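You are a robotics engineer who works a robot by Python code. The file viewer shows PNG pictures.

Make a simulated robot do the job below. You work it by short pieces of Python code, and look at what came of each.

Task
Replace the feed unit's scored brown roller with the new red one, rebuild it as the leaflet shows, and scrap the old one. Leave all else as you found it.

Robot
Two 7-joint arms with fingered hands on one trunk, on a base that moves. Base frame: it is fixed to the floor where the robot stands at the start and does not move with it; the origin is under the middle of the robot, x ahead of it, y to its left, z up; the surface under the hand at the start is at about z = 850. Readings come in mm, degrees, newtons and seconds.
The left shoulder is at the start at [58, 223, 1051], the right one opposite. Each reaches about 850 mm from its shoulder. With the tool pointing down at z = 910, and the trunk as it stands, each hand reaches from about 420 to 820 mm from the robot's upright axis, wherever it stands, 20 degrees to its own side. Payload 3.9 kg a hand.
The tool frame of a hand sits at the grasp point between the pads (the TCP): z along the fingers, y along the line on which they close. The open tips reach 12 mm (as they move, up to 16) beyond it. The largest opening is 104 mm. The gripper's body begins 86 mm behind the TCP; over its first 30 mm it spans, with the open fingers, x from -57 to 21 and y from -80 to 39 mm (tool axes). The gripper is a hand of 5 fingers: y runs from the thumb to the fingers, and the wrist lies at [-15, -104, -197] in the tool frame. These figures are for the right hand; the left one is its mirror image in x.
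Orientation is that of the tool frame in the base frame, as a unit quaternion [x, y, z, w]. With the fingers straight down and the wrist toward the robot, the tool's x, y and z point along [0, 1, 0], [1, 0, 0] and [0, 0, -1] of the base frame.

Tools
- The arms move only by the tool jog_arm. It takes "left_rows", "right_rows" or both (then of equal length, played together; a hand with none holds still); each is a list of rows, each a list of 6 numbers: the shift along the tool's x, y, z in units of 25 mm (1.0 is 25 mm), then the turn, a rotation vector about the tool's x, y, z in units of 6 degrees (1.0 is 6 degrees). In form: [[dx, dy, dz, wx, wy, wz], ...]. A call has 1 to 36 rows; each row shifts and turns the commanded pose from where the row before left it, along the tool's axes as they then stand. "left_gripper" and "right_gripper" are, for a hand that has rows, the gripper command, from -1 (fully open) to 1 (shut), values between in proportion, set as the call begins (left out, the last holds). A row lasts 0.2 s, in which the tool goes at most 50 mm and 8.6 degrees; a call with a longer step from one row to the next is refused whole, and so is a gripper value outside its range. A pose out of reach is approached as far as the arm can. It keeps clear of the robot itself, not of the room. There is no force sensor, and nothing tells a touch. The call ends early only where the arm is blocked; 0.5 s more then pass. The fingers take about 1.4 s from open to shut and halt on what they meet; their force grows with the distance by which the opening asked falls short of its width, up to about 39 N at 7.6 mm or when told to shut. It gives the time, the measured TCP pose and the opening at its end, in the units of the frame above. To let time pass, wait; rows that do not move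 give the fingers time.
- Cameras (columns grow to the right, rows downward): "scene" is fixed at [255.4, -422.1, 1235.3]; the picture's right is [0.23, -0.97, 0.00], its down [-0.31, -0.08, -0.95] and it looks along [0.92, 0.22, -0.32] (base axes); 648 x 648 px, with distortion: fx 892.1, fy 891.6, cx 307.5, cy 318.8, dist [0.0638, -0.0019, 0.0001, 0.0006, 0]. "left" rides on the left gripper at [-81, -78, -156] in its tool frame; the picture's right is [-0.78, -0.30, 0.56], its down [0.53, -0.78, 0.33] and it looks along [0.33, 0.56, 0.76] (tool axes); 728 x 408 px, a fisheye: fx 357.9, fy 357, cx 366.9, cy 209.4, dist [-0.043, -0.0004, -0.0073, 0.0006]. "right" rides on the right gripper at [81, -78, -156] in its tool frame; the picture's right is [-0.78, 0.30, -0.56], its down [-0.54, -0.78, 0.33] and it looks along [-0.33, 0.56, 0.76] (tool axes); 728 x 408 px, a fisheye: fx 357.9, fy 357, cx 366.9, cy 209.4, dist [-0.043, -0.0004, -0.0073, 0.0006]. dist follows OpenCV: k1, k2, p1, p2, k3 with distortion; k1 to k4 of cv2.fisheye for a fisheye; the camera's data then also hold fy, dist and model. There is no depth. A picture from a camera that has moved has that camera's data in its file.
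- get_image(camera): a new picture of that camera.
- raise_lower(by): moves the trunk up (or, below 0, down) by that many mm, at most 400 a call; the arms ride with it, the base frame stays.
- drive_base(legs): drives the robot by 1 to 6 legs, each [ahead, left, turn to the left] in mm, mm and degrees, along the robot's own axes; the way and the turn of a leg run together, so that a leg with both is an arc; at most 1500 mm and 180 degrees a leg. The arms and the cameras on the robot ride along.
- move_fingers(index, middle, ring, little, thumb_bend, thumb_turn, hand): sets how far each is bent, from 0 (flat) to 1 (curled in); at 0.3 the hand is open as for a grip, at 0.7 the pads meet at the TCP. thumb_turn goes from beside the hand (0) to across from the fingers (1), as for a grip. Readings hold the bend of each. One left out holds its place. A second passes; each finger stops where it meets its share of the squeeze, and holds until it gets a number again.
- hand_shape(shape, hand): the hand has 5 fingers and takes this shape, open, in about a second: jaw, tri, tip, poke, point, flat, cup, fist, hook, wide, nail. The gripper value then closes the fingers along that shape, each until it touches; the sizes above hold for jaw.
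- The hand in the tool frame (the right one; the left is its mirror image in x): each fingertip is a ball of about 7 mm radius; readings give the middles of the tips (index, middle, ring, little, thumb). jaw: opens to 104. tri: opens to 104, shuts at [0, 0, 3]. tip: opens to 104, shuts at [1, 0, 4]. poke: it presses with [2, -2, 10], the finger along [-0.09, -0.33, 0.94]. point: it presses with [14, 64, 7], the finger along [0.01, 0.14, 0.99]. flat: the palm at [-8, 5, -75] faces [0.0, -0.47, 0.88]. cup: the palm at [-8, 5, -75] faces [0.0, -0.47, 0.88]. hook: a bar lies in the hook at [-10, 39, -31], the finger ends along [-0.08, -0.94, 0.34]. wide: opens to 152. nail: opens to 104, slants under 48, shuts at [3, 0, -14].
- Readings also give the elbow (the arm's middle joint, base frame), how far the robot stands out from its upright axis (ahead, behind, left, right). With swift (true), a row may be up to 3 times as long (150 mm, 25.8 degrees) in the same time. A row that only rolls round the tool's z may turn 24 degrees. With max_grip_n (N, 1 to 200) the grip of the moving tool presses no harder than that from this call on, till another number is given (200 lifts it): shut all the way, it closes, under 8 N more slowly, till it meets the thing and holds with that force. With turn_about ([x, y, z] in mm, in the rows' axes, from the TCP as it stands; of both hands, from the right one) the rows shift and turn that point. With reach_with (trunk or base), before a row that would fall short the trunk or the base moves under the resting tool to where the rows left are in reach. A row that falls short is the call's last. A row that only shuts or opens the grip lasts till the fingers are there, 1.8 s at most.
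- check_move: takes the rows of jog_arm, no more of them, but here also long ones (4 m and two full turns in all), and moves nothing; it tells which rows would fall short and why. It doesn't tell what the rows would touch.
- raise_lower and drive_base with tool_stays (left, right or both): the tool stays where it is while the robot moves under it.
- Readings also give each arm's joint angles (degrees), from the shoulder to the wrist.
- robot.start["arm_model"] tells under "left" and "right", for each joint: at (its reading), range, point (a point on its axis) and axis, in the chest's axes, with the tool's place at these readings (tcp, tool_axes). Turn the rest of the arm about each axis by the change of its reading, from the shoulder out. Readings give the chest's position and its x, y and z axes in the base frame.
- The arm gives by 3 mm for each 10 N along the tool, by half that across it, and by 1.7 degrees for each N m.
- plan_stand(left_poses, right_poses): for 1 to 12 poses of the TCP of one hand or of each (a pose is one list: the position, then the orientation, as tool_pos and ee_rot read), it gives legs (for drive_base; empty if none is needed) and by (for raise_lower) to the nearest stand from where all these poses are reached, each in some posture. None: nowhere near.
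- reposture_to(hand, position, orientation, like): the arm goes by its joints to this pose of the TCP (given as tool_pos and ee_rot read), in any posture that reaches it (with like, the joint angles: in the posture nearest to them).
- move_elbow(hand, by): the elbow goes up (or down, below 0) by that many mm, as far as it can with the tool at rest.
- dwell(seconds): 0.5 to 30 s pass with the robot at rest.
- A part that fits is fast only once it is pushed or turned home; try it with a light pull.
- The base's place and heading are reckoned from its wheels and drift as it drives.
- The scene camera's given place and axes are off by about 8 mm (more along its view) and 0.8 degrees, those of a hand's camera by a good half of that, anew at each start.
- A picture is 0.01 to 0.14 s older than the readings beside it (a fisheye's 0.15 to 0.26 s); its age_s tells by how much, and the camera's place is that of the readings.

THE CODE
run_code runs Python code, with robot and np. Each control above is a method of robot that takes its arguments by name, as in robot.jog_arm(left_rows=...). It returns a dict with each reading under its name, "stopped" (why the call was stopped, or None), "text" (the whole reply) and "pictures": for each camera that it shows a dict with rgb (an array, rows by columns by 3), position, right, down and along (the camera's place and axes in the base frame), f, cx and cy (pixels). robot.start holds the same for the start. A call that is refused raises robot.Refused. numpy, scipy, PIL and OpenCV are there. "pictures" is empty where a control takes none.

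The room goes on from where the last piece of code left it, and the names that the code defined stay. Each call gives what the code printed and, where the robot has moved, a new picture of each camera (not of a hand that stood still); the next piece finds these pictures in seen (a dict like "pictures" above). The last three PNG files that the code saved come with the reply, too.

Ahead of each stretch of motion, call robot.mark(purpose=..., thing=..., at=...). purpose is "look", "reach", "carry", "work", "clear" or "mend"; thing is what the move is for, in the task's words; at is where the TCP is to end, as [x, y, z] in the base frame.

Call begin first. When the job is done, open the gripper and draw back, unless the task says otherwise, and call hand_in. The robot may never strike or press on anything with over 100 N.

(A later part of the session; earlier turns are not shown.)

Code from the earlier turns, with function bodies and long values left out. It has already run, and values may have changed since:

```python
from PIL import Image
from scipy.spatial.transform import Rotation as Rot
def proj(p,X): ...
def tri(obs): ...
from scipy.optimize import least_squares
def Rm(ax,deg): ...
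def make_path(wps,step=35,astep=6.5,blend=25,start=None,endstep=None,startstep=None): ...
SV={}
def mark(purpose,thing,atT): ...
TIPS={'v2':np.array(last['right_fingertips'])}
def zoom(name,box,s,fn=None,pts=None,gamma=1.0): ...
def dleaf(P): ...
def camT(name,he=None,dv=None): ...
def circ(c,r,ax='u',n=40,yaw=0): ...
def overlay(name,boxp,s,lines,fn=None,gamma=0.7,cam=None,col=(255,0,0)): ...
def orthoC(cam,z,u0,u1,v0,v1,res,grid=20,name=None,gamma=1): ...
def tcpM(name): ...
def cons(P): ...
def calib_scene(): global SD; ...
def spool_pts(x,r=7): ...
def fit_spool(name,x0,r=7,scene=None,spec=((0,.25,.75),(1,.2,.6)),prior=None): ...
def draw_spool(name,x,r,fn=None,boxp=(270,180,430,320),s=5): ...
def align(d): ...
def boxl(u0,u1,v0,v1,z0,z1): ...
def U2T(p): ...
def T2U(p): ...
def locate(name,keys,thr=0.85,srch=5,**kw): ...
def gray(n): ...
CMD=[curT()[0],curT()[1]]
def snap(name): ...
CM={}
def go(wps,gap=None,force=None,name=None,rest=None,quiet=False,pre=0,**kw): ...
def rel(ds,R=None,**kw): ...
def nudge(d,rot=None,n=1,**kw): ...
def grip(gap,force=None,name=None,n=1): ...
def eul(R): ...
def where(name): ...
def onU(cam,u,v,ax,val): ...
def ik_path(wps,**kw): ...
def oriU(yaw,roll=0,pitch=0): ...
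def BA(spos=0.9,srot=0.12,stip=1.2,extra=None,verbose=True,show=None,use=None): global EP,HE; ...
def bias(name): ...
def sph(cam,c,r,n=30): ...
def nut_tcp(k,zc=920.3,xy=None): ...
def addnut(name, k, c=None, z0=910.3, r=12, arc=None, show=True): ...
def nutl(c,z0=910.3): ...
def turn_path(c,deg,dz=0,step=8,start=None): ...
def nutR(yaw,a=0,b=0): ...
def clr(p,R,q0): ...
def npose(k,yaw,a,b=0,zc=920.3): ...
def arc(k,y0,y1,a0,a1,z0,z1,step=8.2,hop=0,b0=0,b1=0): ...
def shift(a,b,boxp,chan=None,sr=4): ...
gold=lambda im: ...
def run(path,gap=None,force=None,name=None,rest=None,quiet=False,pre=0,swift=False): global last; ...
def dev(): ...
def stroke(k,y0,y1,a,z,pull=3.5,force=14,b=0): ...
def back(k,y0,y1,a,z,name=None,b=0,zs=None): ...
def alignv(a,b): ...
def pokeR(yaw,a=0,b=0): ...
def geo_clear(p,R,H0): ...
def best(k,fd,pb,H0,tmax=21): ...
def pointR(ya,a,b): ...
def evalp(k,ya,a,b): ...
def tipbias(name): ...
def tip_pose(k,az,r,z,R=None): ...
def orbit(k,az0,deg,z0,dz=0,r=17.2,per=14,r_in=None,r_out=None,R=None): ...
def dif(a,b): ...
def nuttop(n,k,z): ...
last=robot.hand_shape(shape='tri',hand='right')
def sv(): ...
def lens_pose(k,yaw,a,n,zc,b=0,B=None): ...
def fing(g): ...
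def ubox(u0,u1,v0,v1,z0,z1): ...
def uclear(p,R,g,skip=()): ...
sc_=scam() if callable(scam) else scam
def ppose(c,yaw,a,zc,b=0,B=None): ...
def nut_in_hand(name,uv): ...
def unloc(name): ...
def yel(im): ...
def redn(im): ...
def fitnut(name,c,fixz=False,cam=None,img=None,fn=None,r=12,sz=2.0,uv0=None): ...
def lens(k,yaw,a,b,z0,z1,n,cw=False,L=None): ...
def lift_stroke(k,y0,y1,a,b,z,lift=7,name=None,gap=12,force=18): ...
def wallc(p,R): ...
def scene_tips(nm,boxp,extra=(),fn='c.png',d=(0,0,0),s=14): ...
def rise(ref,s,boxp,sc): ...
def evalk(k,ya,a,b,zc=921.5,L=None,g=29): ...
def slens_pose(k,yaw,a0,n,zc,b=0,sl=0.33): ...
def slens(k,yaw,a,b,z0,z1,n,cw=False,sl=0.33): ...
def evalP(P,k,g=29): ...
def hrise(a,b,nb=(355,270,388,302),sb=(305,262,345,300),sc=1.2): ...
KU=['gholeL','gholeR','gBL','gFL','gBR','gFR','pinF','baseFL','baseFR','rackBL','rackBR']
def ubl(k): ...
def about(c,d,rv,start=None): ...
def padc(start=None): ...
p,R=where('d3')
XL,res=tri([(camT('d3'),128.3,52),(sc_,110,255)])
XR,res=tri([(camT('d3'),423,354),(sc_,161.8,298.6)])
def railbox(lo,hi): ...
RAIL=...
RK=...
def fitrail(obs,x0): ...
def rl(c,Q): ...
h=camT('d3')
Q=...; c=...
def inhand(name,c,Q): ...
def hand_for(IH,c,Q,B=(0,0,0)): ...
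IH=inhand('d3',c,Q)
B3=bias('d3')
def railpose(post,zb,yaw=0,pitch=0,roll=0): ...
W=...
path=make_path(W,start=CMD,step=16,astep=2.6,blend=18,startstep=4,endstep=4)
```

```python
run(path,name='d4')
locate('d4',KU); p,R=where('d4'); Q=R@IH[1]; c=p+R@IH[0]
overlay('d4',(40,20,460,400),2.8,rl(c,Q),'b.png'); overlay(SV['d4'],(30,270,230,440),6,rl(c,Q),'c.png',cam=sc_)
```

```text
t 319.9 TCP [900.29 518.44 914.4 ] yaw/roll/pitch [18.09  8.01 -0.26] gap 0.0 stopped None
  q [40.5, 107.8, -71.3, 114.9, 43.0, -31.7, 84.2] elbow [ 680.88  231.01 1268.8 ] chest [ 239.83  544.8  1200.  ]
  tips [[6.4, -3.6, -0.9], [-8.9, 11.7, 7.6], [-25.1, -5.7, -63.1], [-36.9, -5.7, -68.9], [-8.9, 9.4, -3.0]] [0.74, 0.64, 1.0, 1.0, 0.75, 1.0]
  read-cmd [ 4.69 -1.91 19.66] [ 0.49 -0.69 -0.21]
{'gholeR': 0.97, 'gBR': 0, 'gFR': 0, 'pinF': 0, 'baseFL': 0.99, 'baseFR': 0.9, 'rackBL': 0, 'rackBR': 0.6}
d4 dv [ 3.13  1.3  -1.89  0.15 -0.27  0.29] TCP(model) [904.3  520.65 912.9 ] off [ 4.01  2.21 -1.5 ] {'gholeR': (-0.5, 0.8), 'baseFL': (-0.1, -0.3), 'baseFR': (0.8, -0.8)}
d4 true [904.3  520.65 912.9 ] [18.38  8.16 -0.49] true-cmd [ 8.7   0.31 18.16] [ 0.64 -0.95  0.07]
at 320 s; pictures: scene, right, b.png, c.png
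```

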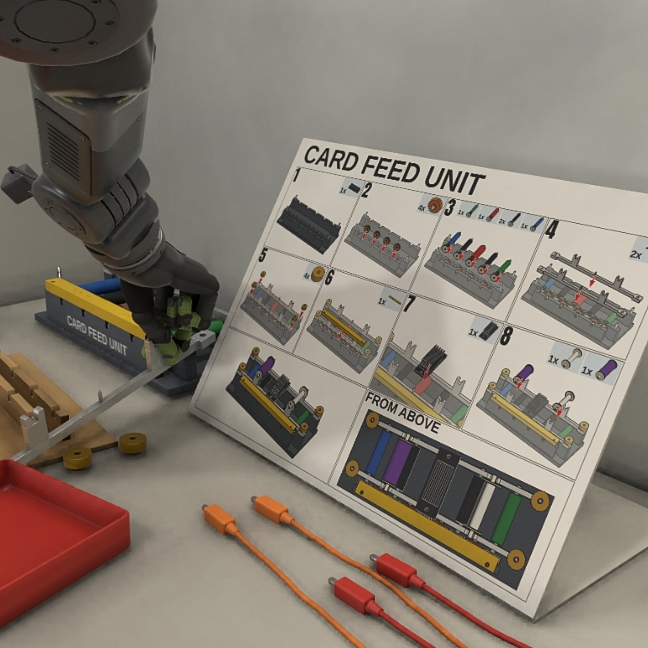

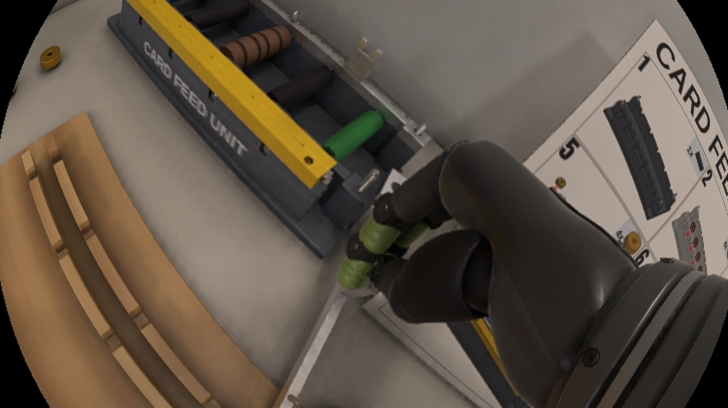

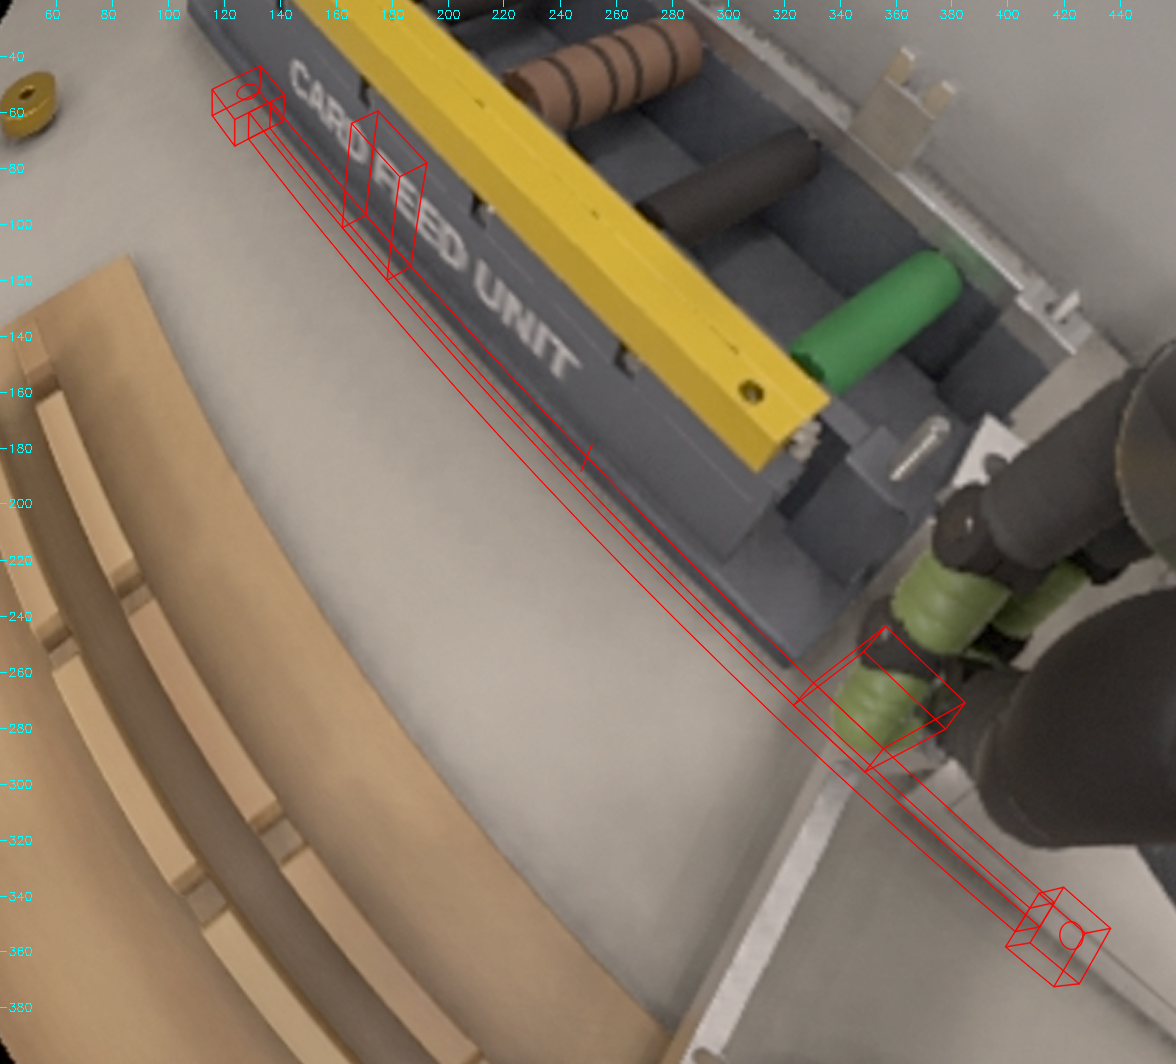

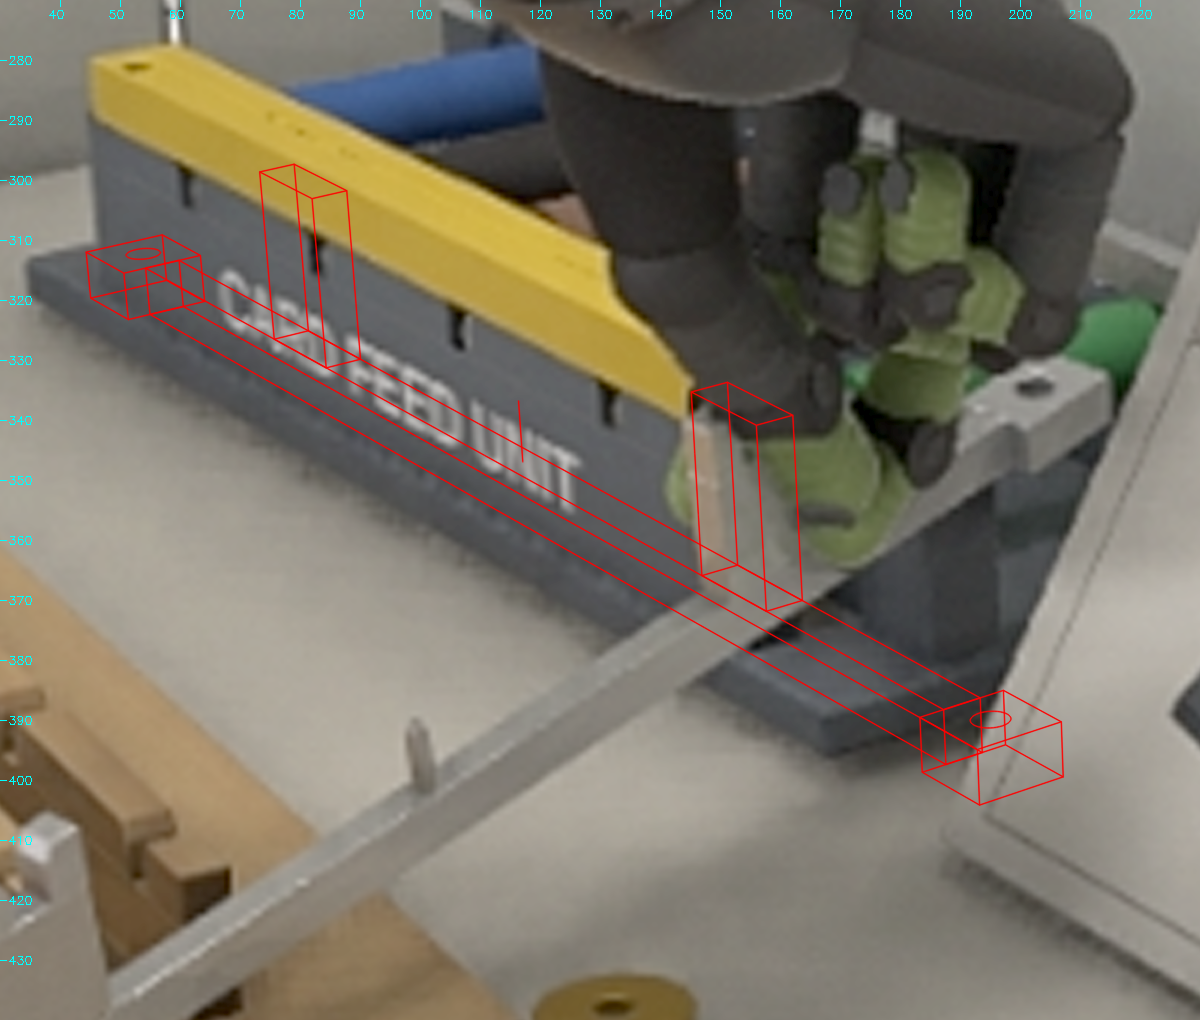

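```python
print(last['text'])
zoom(SV['d4'],(0,290,240,490),6,'c.png'); zoom('d4',(250,140,470,408),5,'b.png',gamma=0.7)
print('leaflet',shift(SV['r0'],SV['d4'],(305,150,400,200),None,sr=3),'unit',shift(SV['c4'],SV['d4'],(65,312,125,350),None,sr=3))
```

```text
t: 319.9
left_tool_pos: [656.0, 579.2, 503.4]
left_ee_rot: [-0.186, 0.812, -0.484, 0.268]
left_finger_gap: 103.5
left_shape: jaw
left_bend: [0.3, 0.3, 0.3, 0.3, 0.3, 0.97]
left_fingertips: [[-6.0, 58.1, 2.4], [10.8, 59.2, 4.0], [27.3, 59.9, -0.3], [42.8, 56.2, -19.2], [-0.1, -59.0, 2.4]]
left_joint angles: [-21.6, 10.7, 2.6, 67.1, 63.9, -37.9, 55.6]
left_elbow: [357.3, 558.8, 896.9]
right_tool_pos: [1035.0, -89.9, 914.4]
right_ee_rot: [0.801, 0.595, 0.067, -0.02]
right_finger_gap: 0.0
right_shape: tri
right_bend: [0.74, 0.64, 1.0, 1.0, 0.75, 1.0]
right_fingertips: [[6.4, -3.6, -0.9], [-8.9, 11.7, 7.6], [-25.1, -5.7, -63.1], [-36.9, -5.7, -68.9], [-8.9, 9.4, -3.0]]
right_joint angles: [40.5, 107.8, -71.3, 114.9, 43.0, -31.7, 84.2]
right_elbow: [690.6, -200.1, 1268.8]
right joints allow a turn about the tool's z of: [130.0, -360.0]
trunk travel left (down, up): [-314.0, 78.0]
robot x, y, heading: [538.3, 319.4, 19.5]
stands out: [369.0, 361.0, 384.0, 623.0]
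chest position: [508.4, 309.6, 1200.0]
chest axes: [[0.9419, 0.3355, -0.0182], [-0.3355, 0.942, -0.0009], [0.0168, 0.007, 0.9998]]
leaflet (0.0, 0.0, 1.0) unit (0.0, 0.01, 0.92)
at 320 s; pictures: c.png, b.png
```

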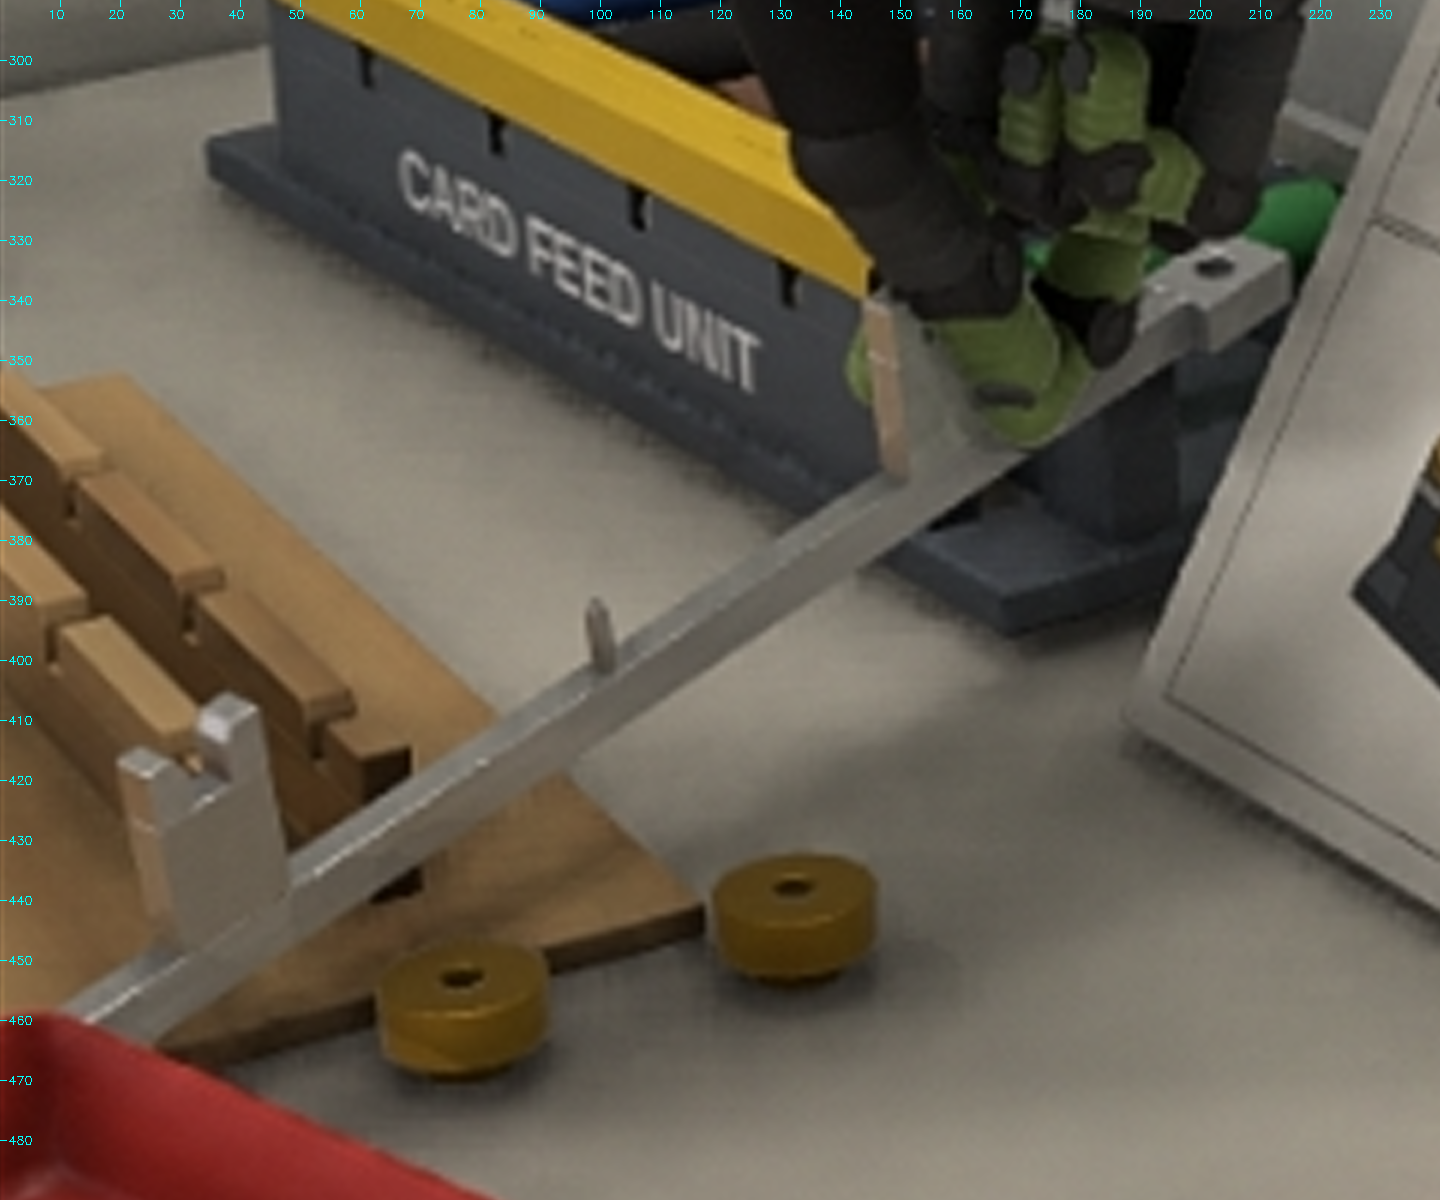

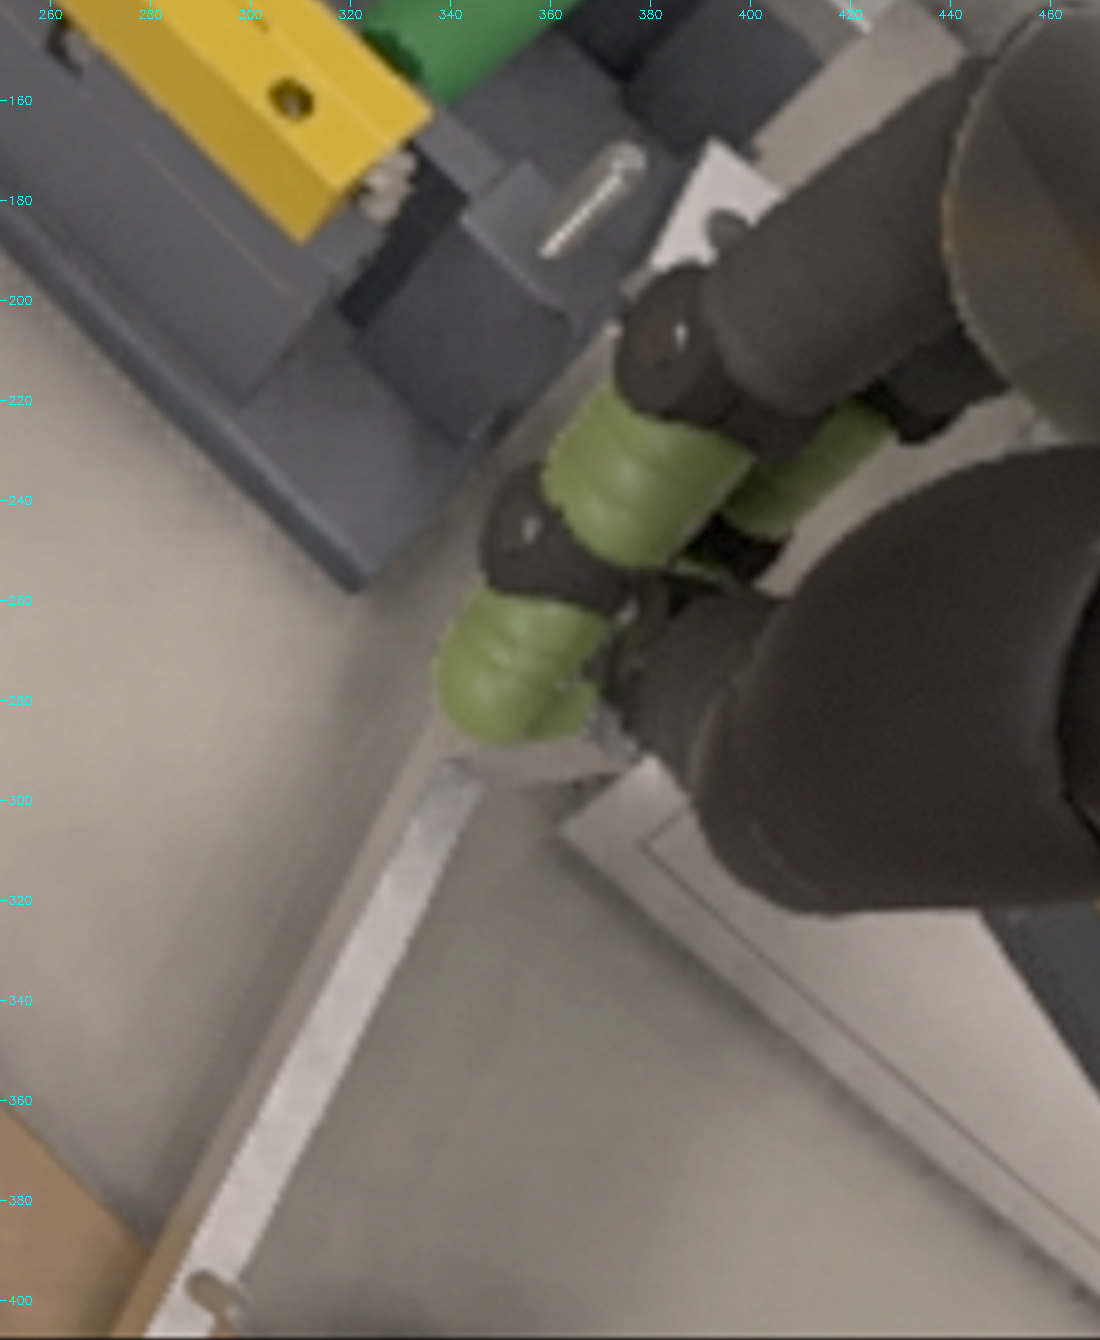

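```python
unloc('d4'); h=camT('d4'); p,R=tcpM('d4')
c,Q=fitrail([(h,'hR',(396,186)),(h,'pin',(291,396.5)),(sc_,'hR',(202.5,334.3)),(sc_,'pin',(99.5,390.8)),(sc_,'pL1',(24.5,417)),(sc_,'pL2',(38.5,407.5))],[830,510,890,100,-10,0])
for y in (153,137,120,100,75,0,-75,-137,-153): print(y,(Q@[0,y,-9.6]+c).round(1))
print('post in tool',R.T@(Q@[0,-75,15]+c-p),'rail axes in tool',(R.T@Q).round(2))
print('tips in rail frame',[(Q.T@(R@(t+[0,0,2.5])+p-c)).round(1) for t in TIPS['d4']])
overlay('d4',(250,140,470,408),4.2,rl(c,Q),'b.png'); overlay(SV['d4'],(0,290,240,490),5,rl(c,Q),'c.png',cam=sc_)
```

```text
rail centre [830.5 505.4 885.6] yaw/pitch(left up)/roll [101.82 -10.26 -12.19] res [-0.2 -0.6  0.7  0.   0.8  0.2 -0.7  0.3 -0.  -0.6 -0.7  0.9 -1.5]
153 [684.4 476.9 849.1]
137 [699.8 480.1 852. ]
120 [716.1 483.6 855. ]
100 [735.4 487.6 858.6]
75 [759.5 492.6 863. ]
0 [831.7 507.7 876.4]
-75 [904.  522.9 889.7]
-137 [963.7 535.4 900.8]
-153 [979.1 538.6 903.6]
post in tool [-1.75 -0.01  0.78] rail axes in tool [[ 0.99  0.09 -0.06]
 [ 0.08 -0.99 -0.15]
 [-0.07  0.14 -0.99]]
tips in rail frame [array([  7.8, -70.6,  14.2]), array([ -6.9, -85.8,   4.5]), array([-19.1, -80.2,  77.9]), array([-30.4, -82.1,  84.3]), array([ -6.3, -85.1,  15.3])]
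at 320 s; pictures: b.png, c.png
```

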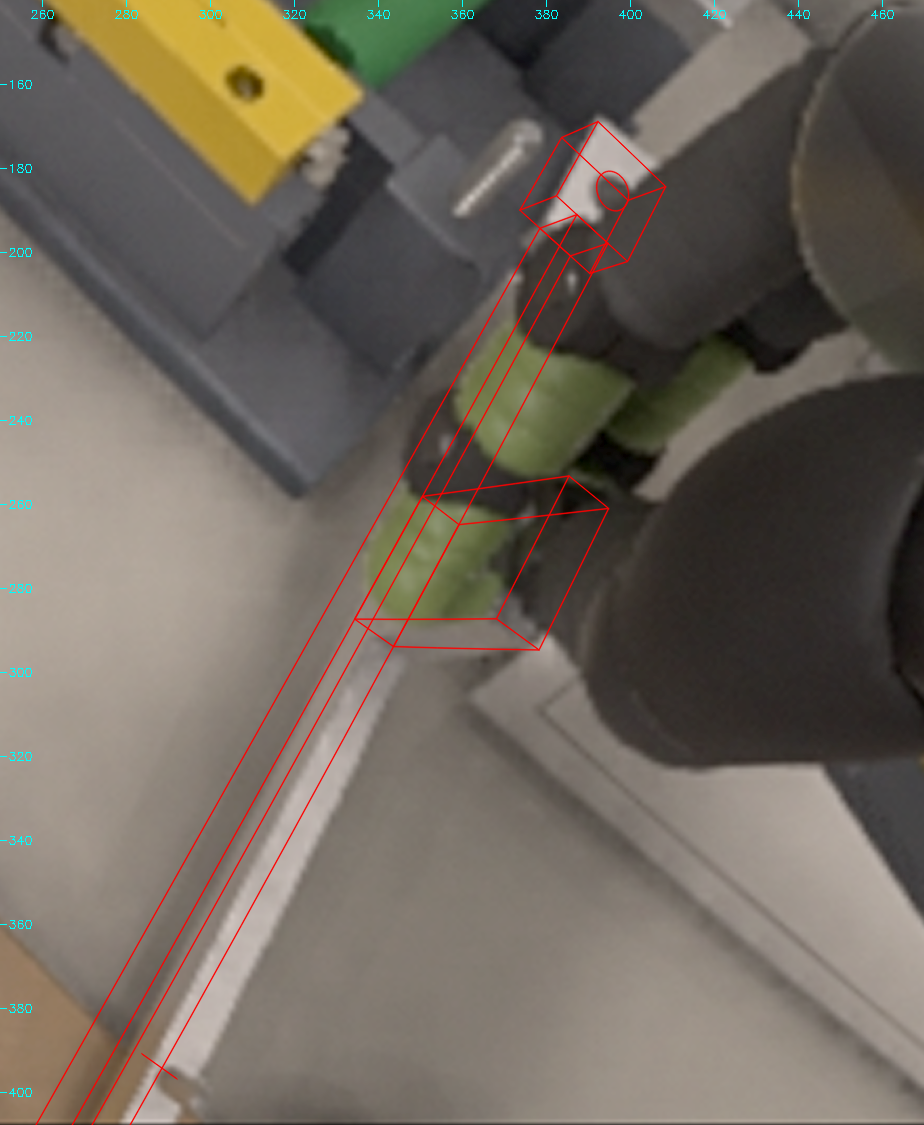

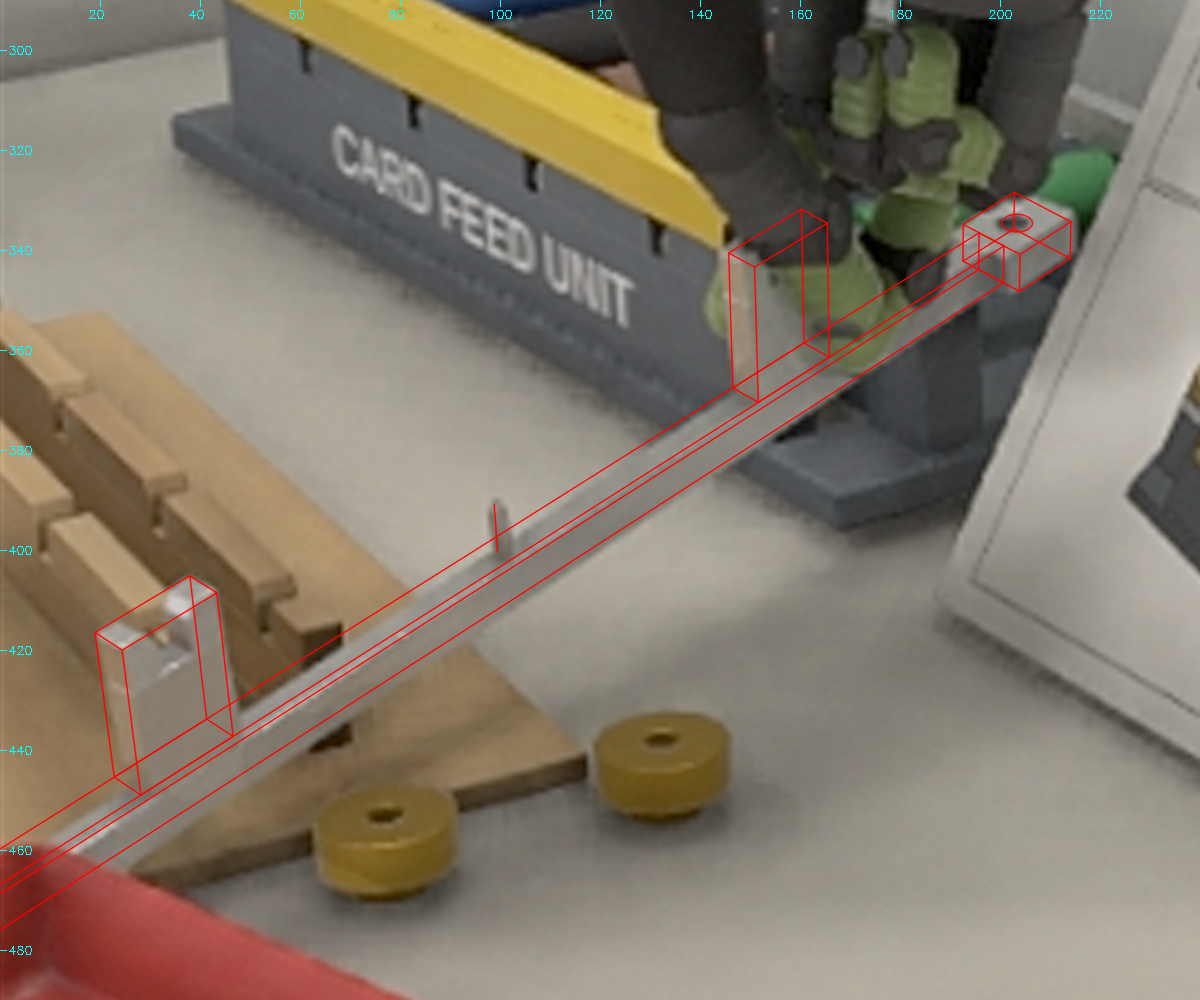

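```python
mark('mend','front rail',CMD[0]+[3,-1,15])
rel([[3,-1.0,14]],step=6,name='d5')
zoom(SV['d5'],(0,290,240,490),6,'c.png'); zoom('d5',(250,140,470,408),5,'b.png',gamma=0.7)
```

```text
t 321.8 TCP [900.34 519.08 915.2 ] yaw/roll/pitch [18.71  7.83  0.32] gap 0.0 stopped None
  q [40.0, 108.3, -70.7, 115.2, 44.3, -31.2, 83.0] elbow [ 675.15  230.67 1269.  ] chest [ 241.76  547.97 1200.4 ]
  tips [[8.4, 0.3, 1.8], [-14.0, 11.2, 8.2], [-24.6, -5.5, -60.7], [-36.7, -6.8, -66.0], [-8.5, 8.0, -2.0]] [0.72, 0.64, 0.99, 1.0, 0.7, 1.0]
  read-cmd [ 1.73 -0.27  6.46] [ 0.31 -0.18  0.4 ]
at 322 s; pictures: scene, c.png, b.png
```

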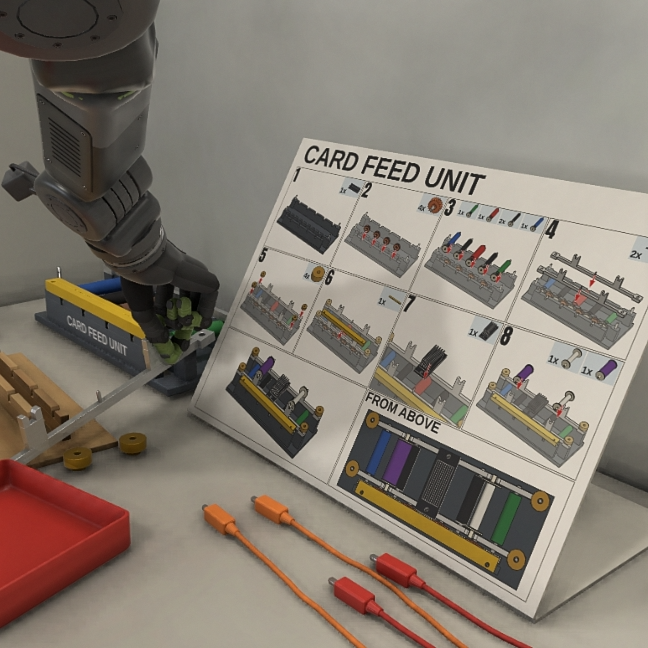

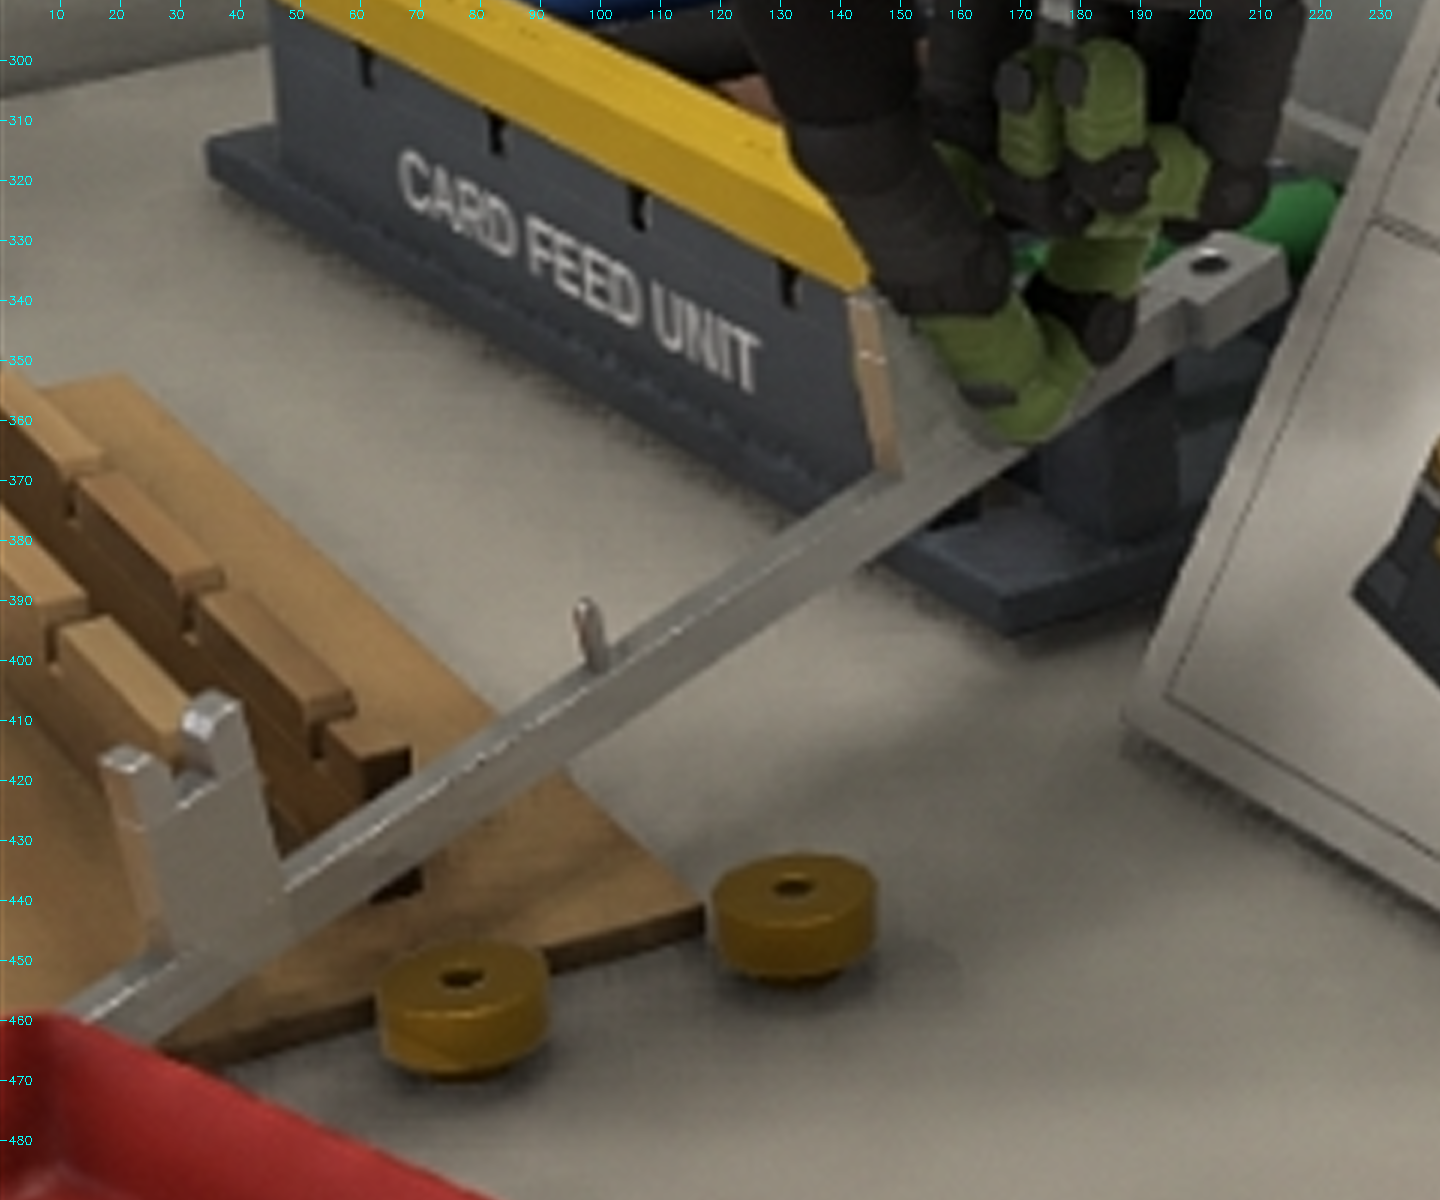

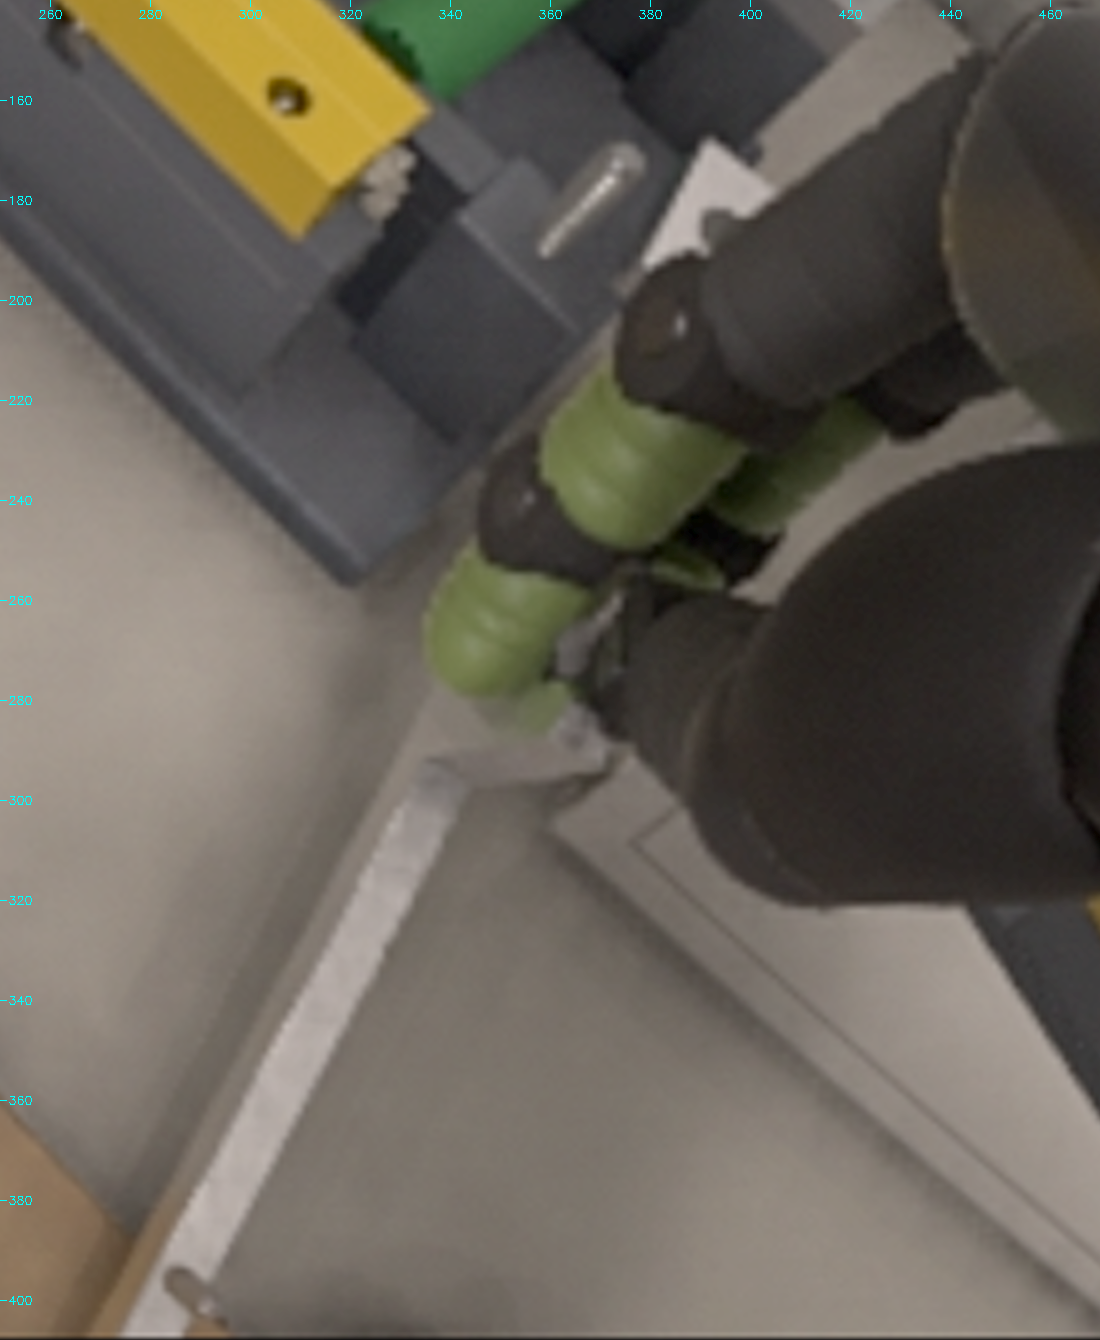

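```python
h=camT('c4'); print(h['position'])
a=orthoC(h,880,660,860,380,580,0.25,gamma=0.7); b=orthoC(sc_ if 'rgb' in sc_ else SV['d5'],880,660,860,380,580,0.25,gamma=0.7)
Image.fromarray(np.hstack([a,b])).save('a.png')
ims=[]
for n in ('v2','v2b','v3','v4'):
    ims.append(orthoC(camT(n),880,560,860,280,640,0.5,grid=40,gamma=0.7))
Image.fromarray(np.vstack([np.hstack(ims[:2]),np.hstack(ims[2:])])).save('b.png')
```

```text
[707.98 572.73 998.73]
at 322 s; pictures: a.png, b.png
```

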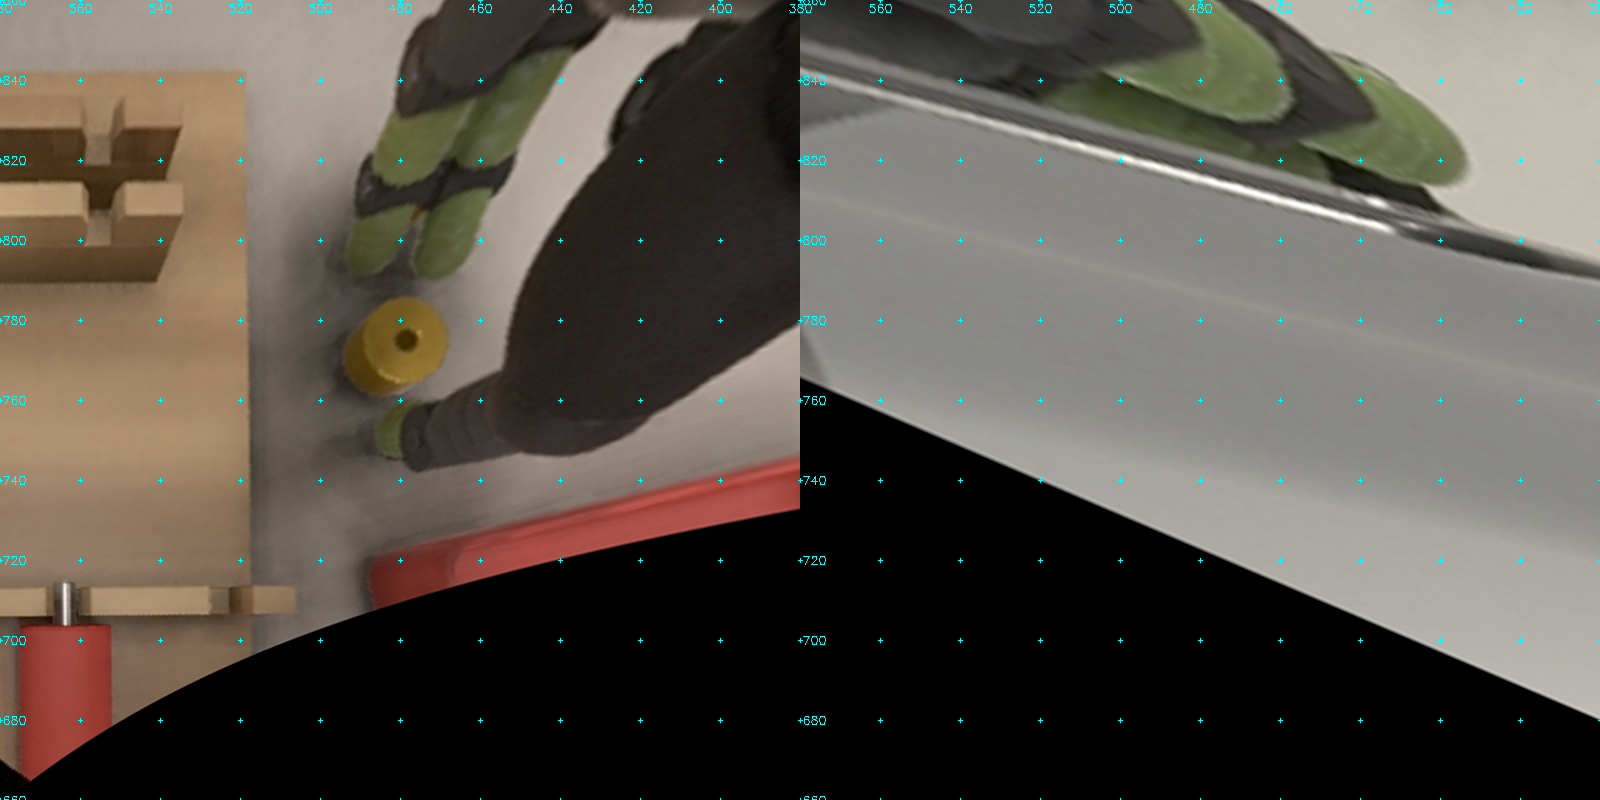

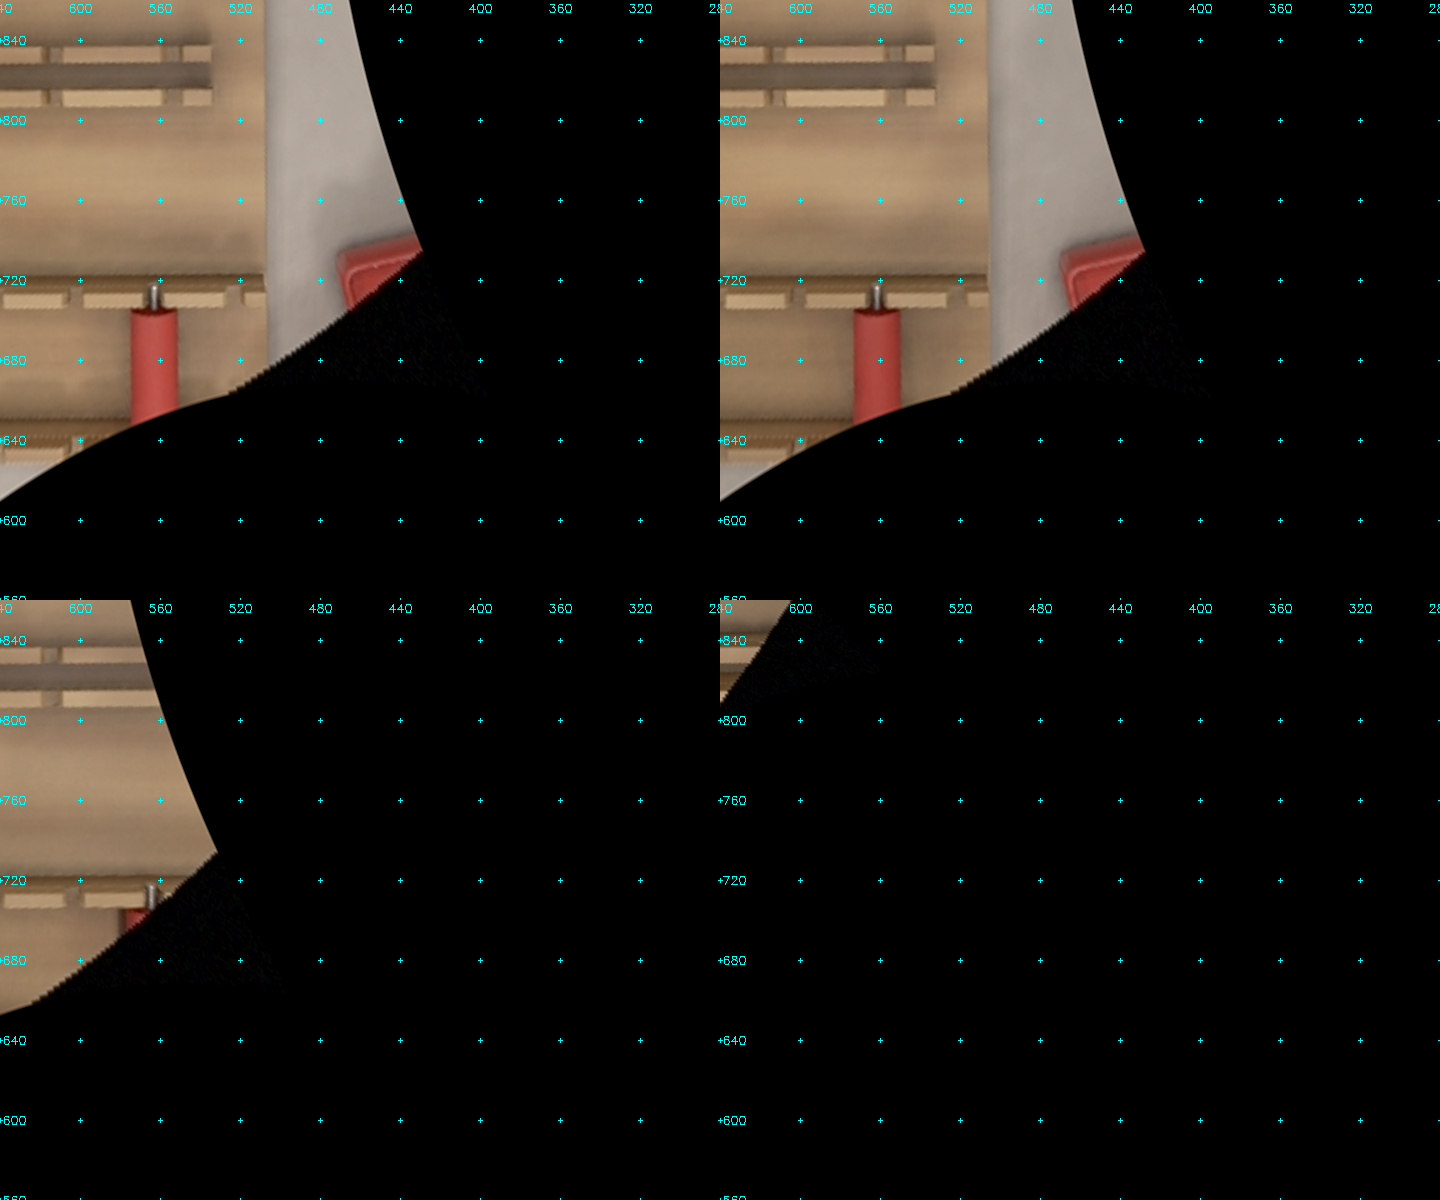

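```python
locate('d5',['gholeR','baseFL','baseFR','gFR','gBR']); p,R=where('d5'); h=camT('d5')
RK.update({'pinb':[0,0,0],'bR1':[8,-153,0],'bR2':[-8,-153,0],'bR3':[-8,-137,0],'pRb+':[3.5,-65,0],'pRb-':[-3.5,-65,0],'pLb-':[-3.5,65,0]})
obs=[(h,'hR',(394,186)),(h,'pinb',(286.3,396.3)),(h,'bR1',(392,168)),(h,'pRb+',(333,292)),(sc_,'hR',(201.5,333.8)),(sc_,'pin',(97.7,390.8)),(sc_,'pL1',(21.2,416.6)),(sc_,'pL2',(35.5,407.3)),(sc_,'bR2',(213,331)),(sc_,'pLb-',(47,438))]
c,Q=fitrail(obs,[830,510,890,100,-10,-5])
for y in (153,75,0,-75,-137,-153): print(y,(Q@[0,y,-9.6]+c).round(1))
print('tips in rail frame',[(Q.T@(R@(t+[0,0,2.5])+p-c)).round(1) for t in TIPS['d5']])
overlay('d5',(250,140,470,408),4.2,rl(c,Q),'b.png'); overlay(SV['d5'],(0,290,240,490),5,rl(c,Q),'c.png',cam=sc_)
```

```text
{'gholeR': 0.95, 'baseFL': 0.99, 'baseFR': 0.87, 'gFR': 0.87, 'gBR': 0}
d5 dv [ 4.45  0.61 -0.37 -0.07 -0.01  0.22] TCP(model) [904.92 519.88 914.88] off [ 4.59  0.8  -0.32] {'gholeR': (-1.2, 1.9), 'baseFL': (-0.1, 0.0), 'gFR': (1.6, -1.4), 'baseFR': (-0.0, -0.1)}
d5 true [904.92 519.88 914.88] [18.93  7.76  0.34] true-cmd [6.31 0.53 6.14] [ 0.24 -0.19  0.61]
rail centre [831.9 504.6 885.7] yaw/pitch(left up)/roll [103.13 -11.36  -0.21] res [ 1.4  0.7 -5.2 -0.1 -1.6  2.5 -1.6  0.3  0.7 -2.4  1.  -0.6  1.3 -0.7 -0.   0.3 -0.2 -1.4  2.7 -0.1  0.6]
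153 [687.6 471.  846.1]
75 [762.1 488.4 861.5]
0 [833.7 505.1 876.3]
-75 [905.3 521.8 891. ]
-137 [964.5 535.6 903.3]
-153 [979.8 539.1 906.4]
tips in rail frame [array([  7.2, -77.8,  10.9]), array([-13. , -89.1,  -0.3]), array([-34. , -85.3,  68.1]), array([-46.8, -85.8,  71.8]), array([ -9.2, -87.3,  11. ])]
at 322 s; pictures: b.png, c.png
```

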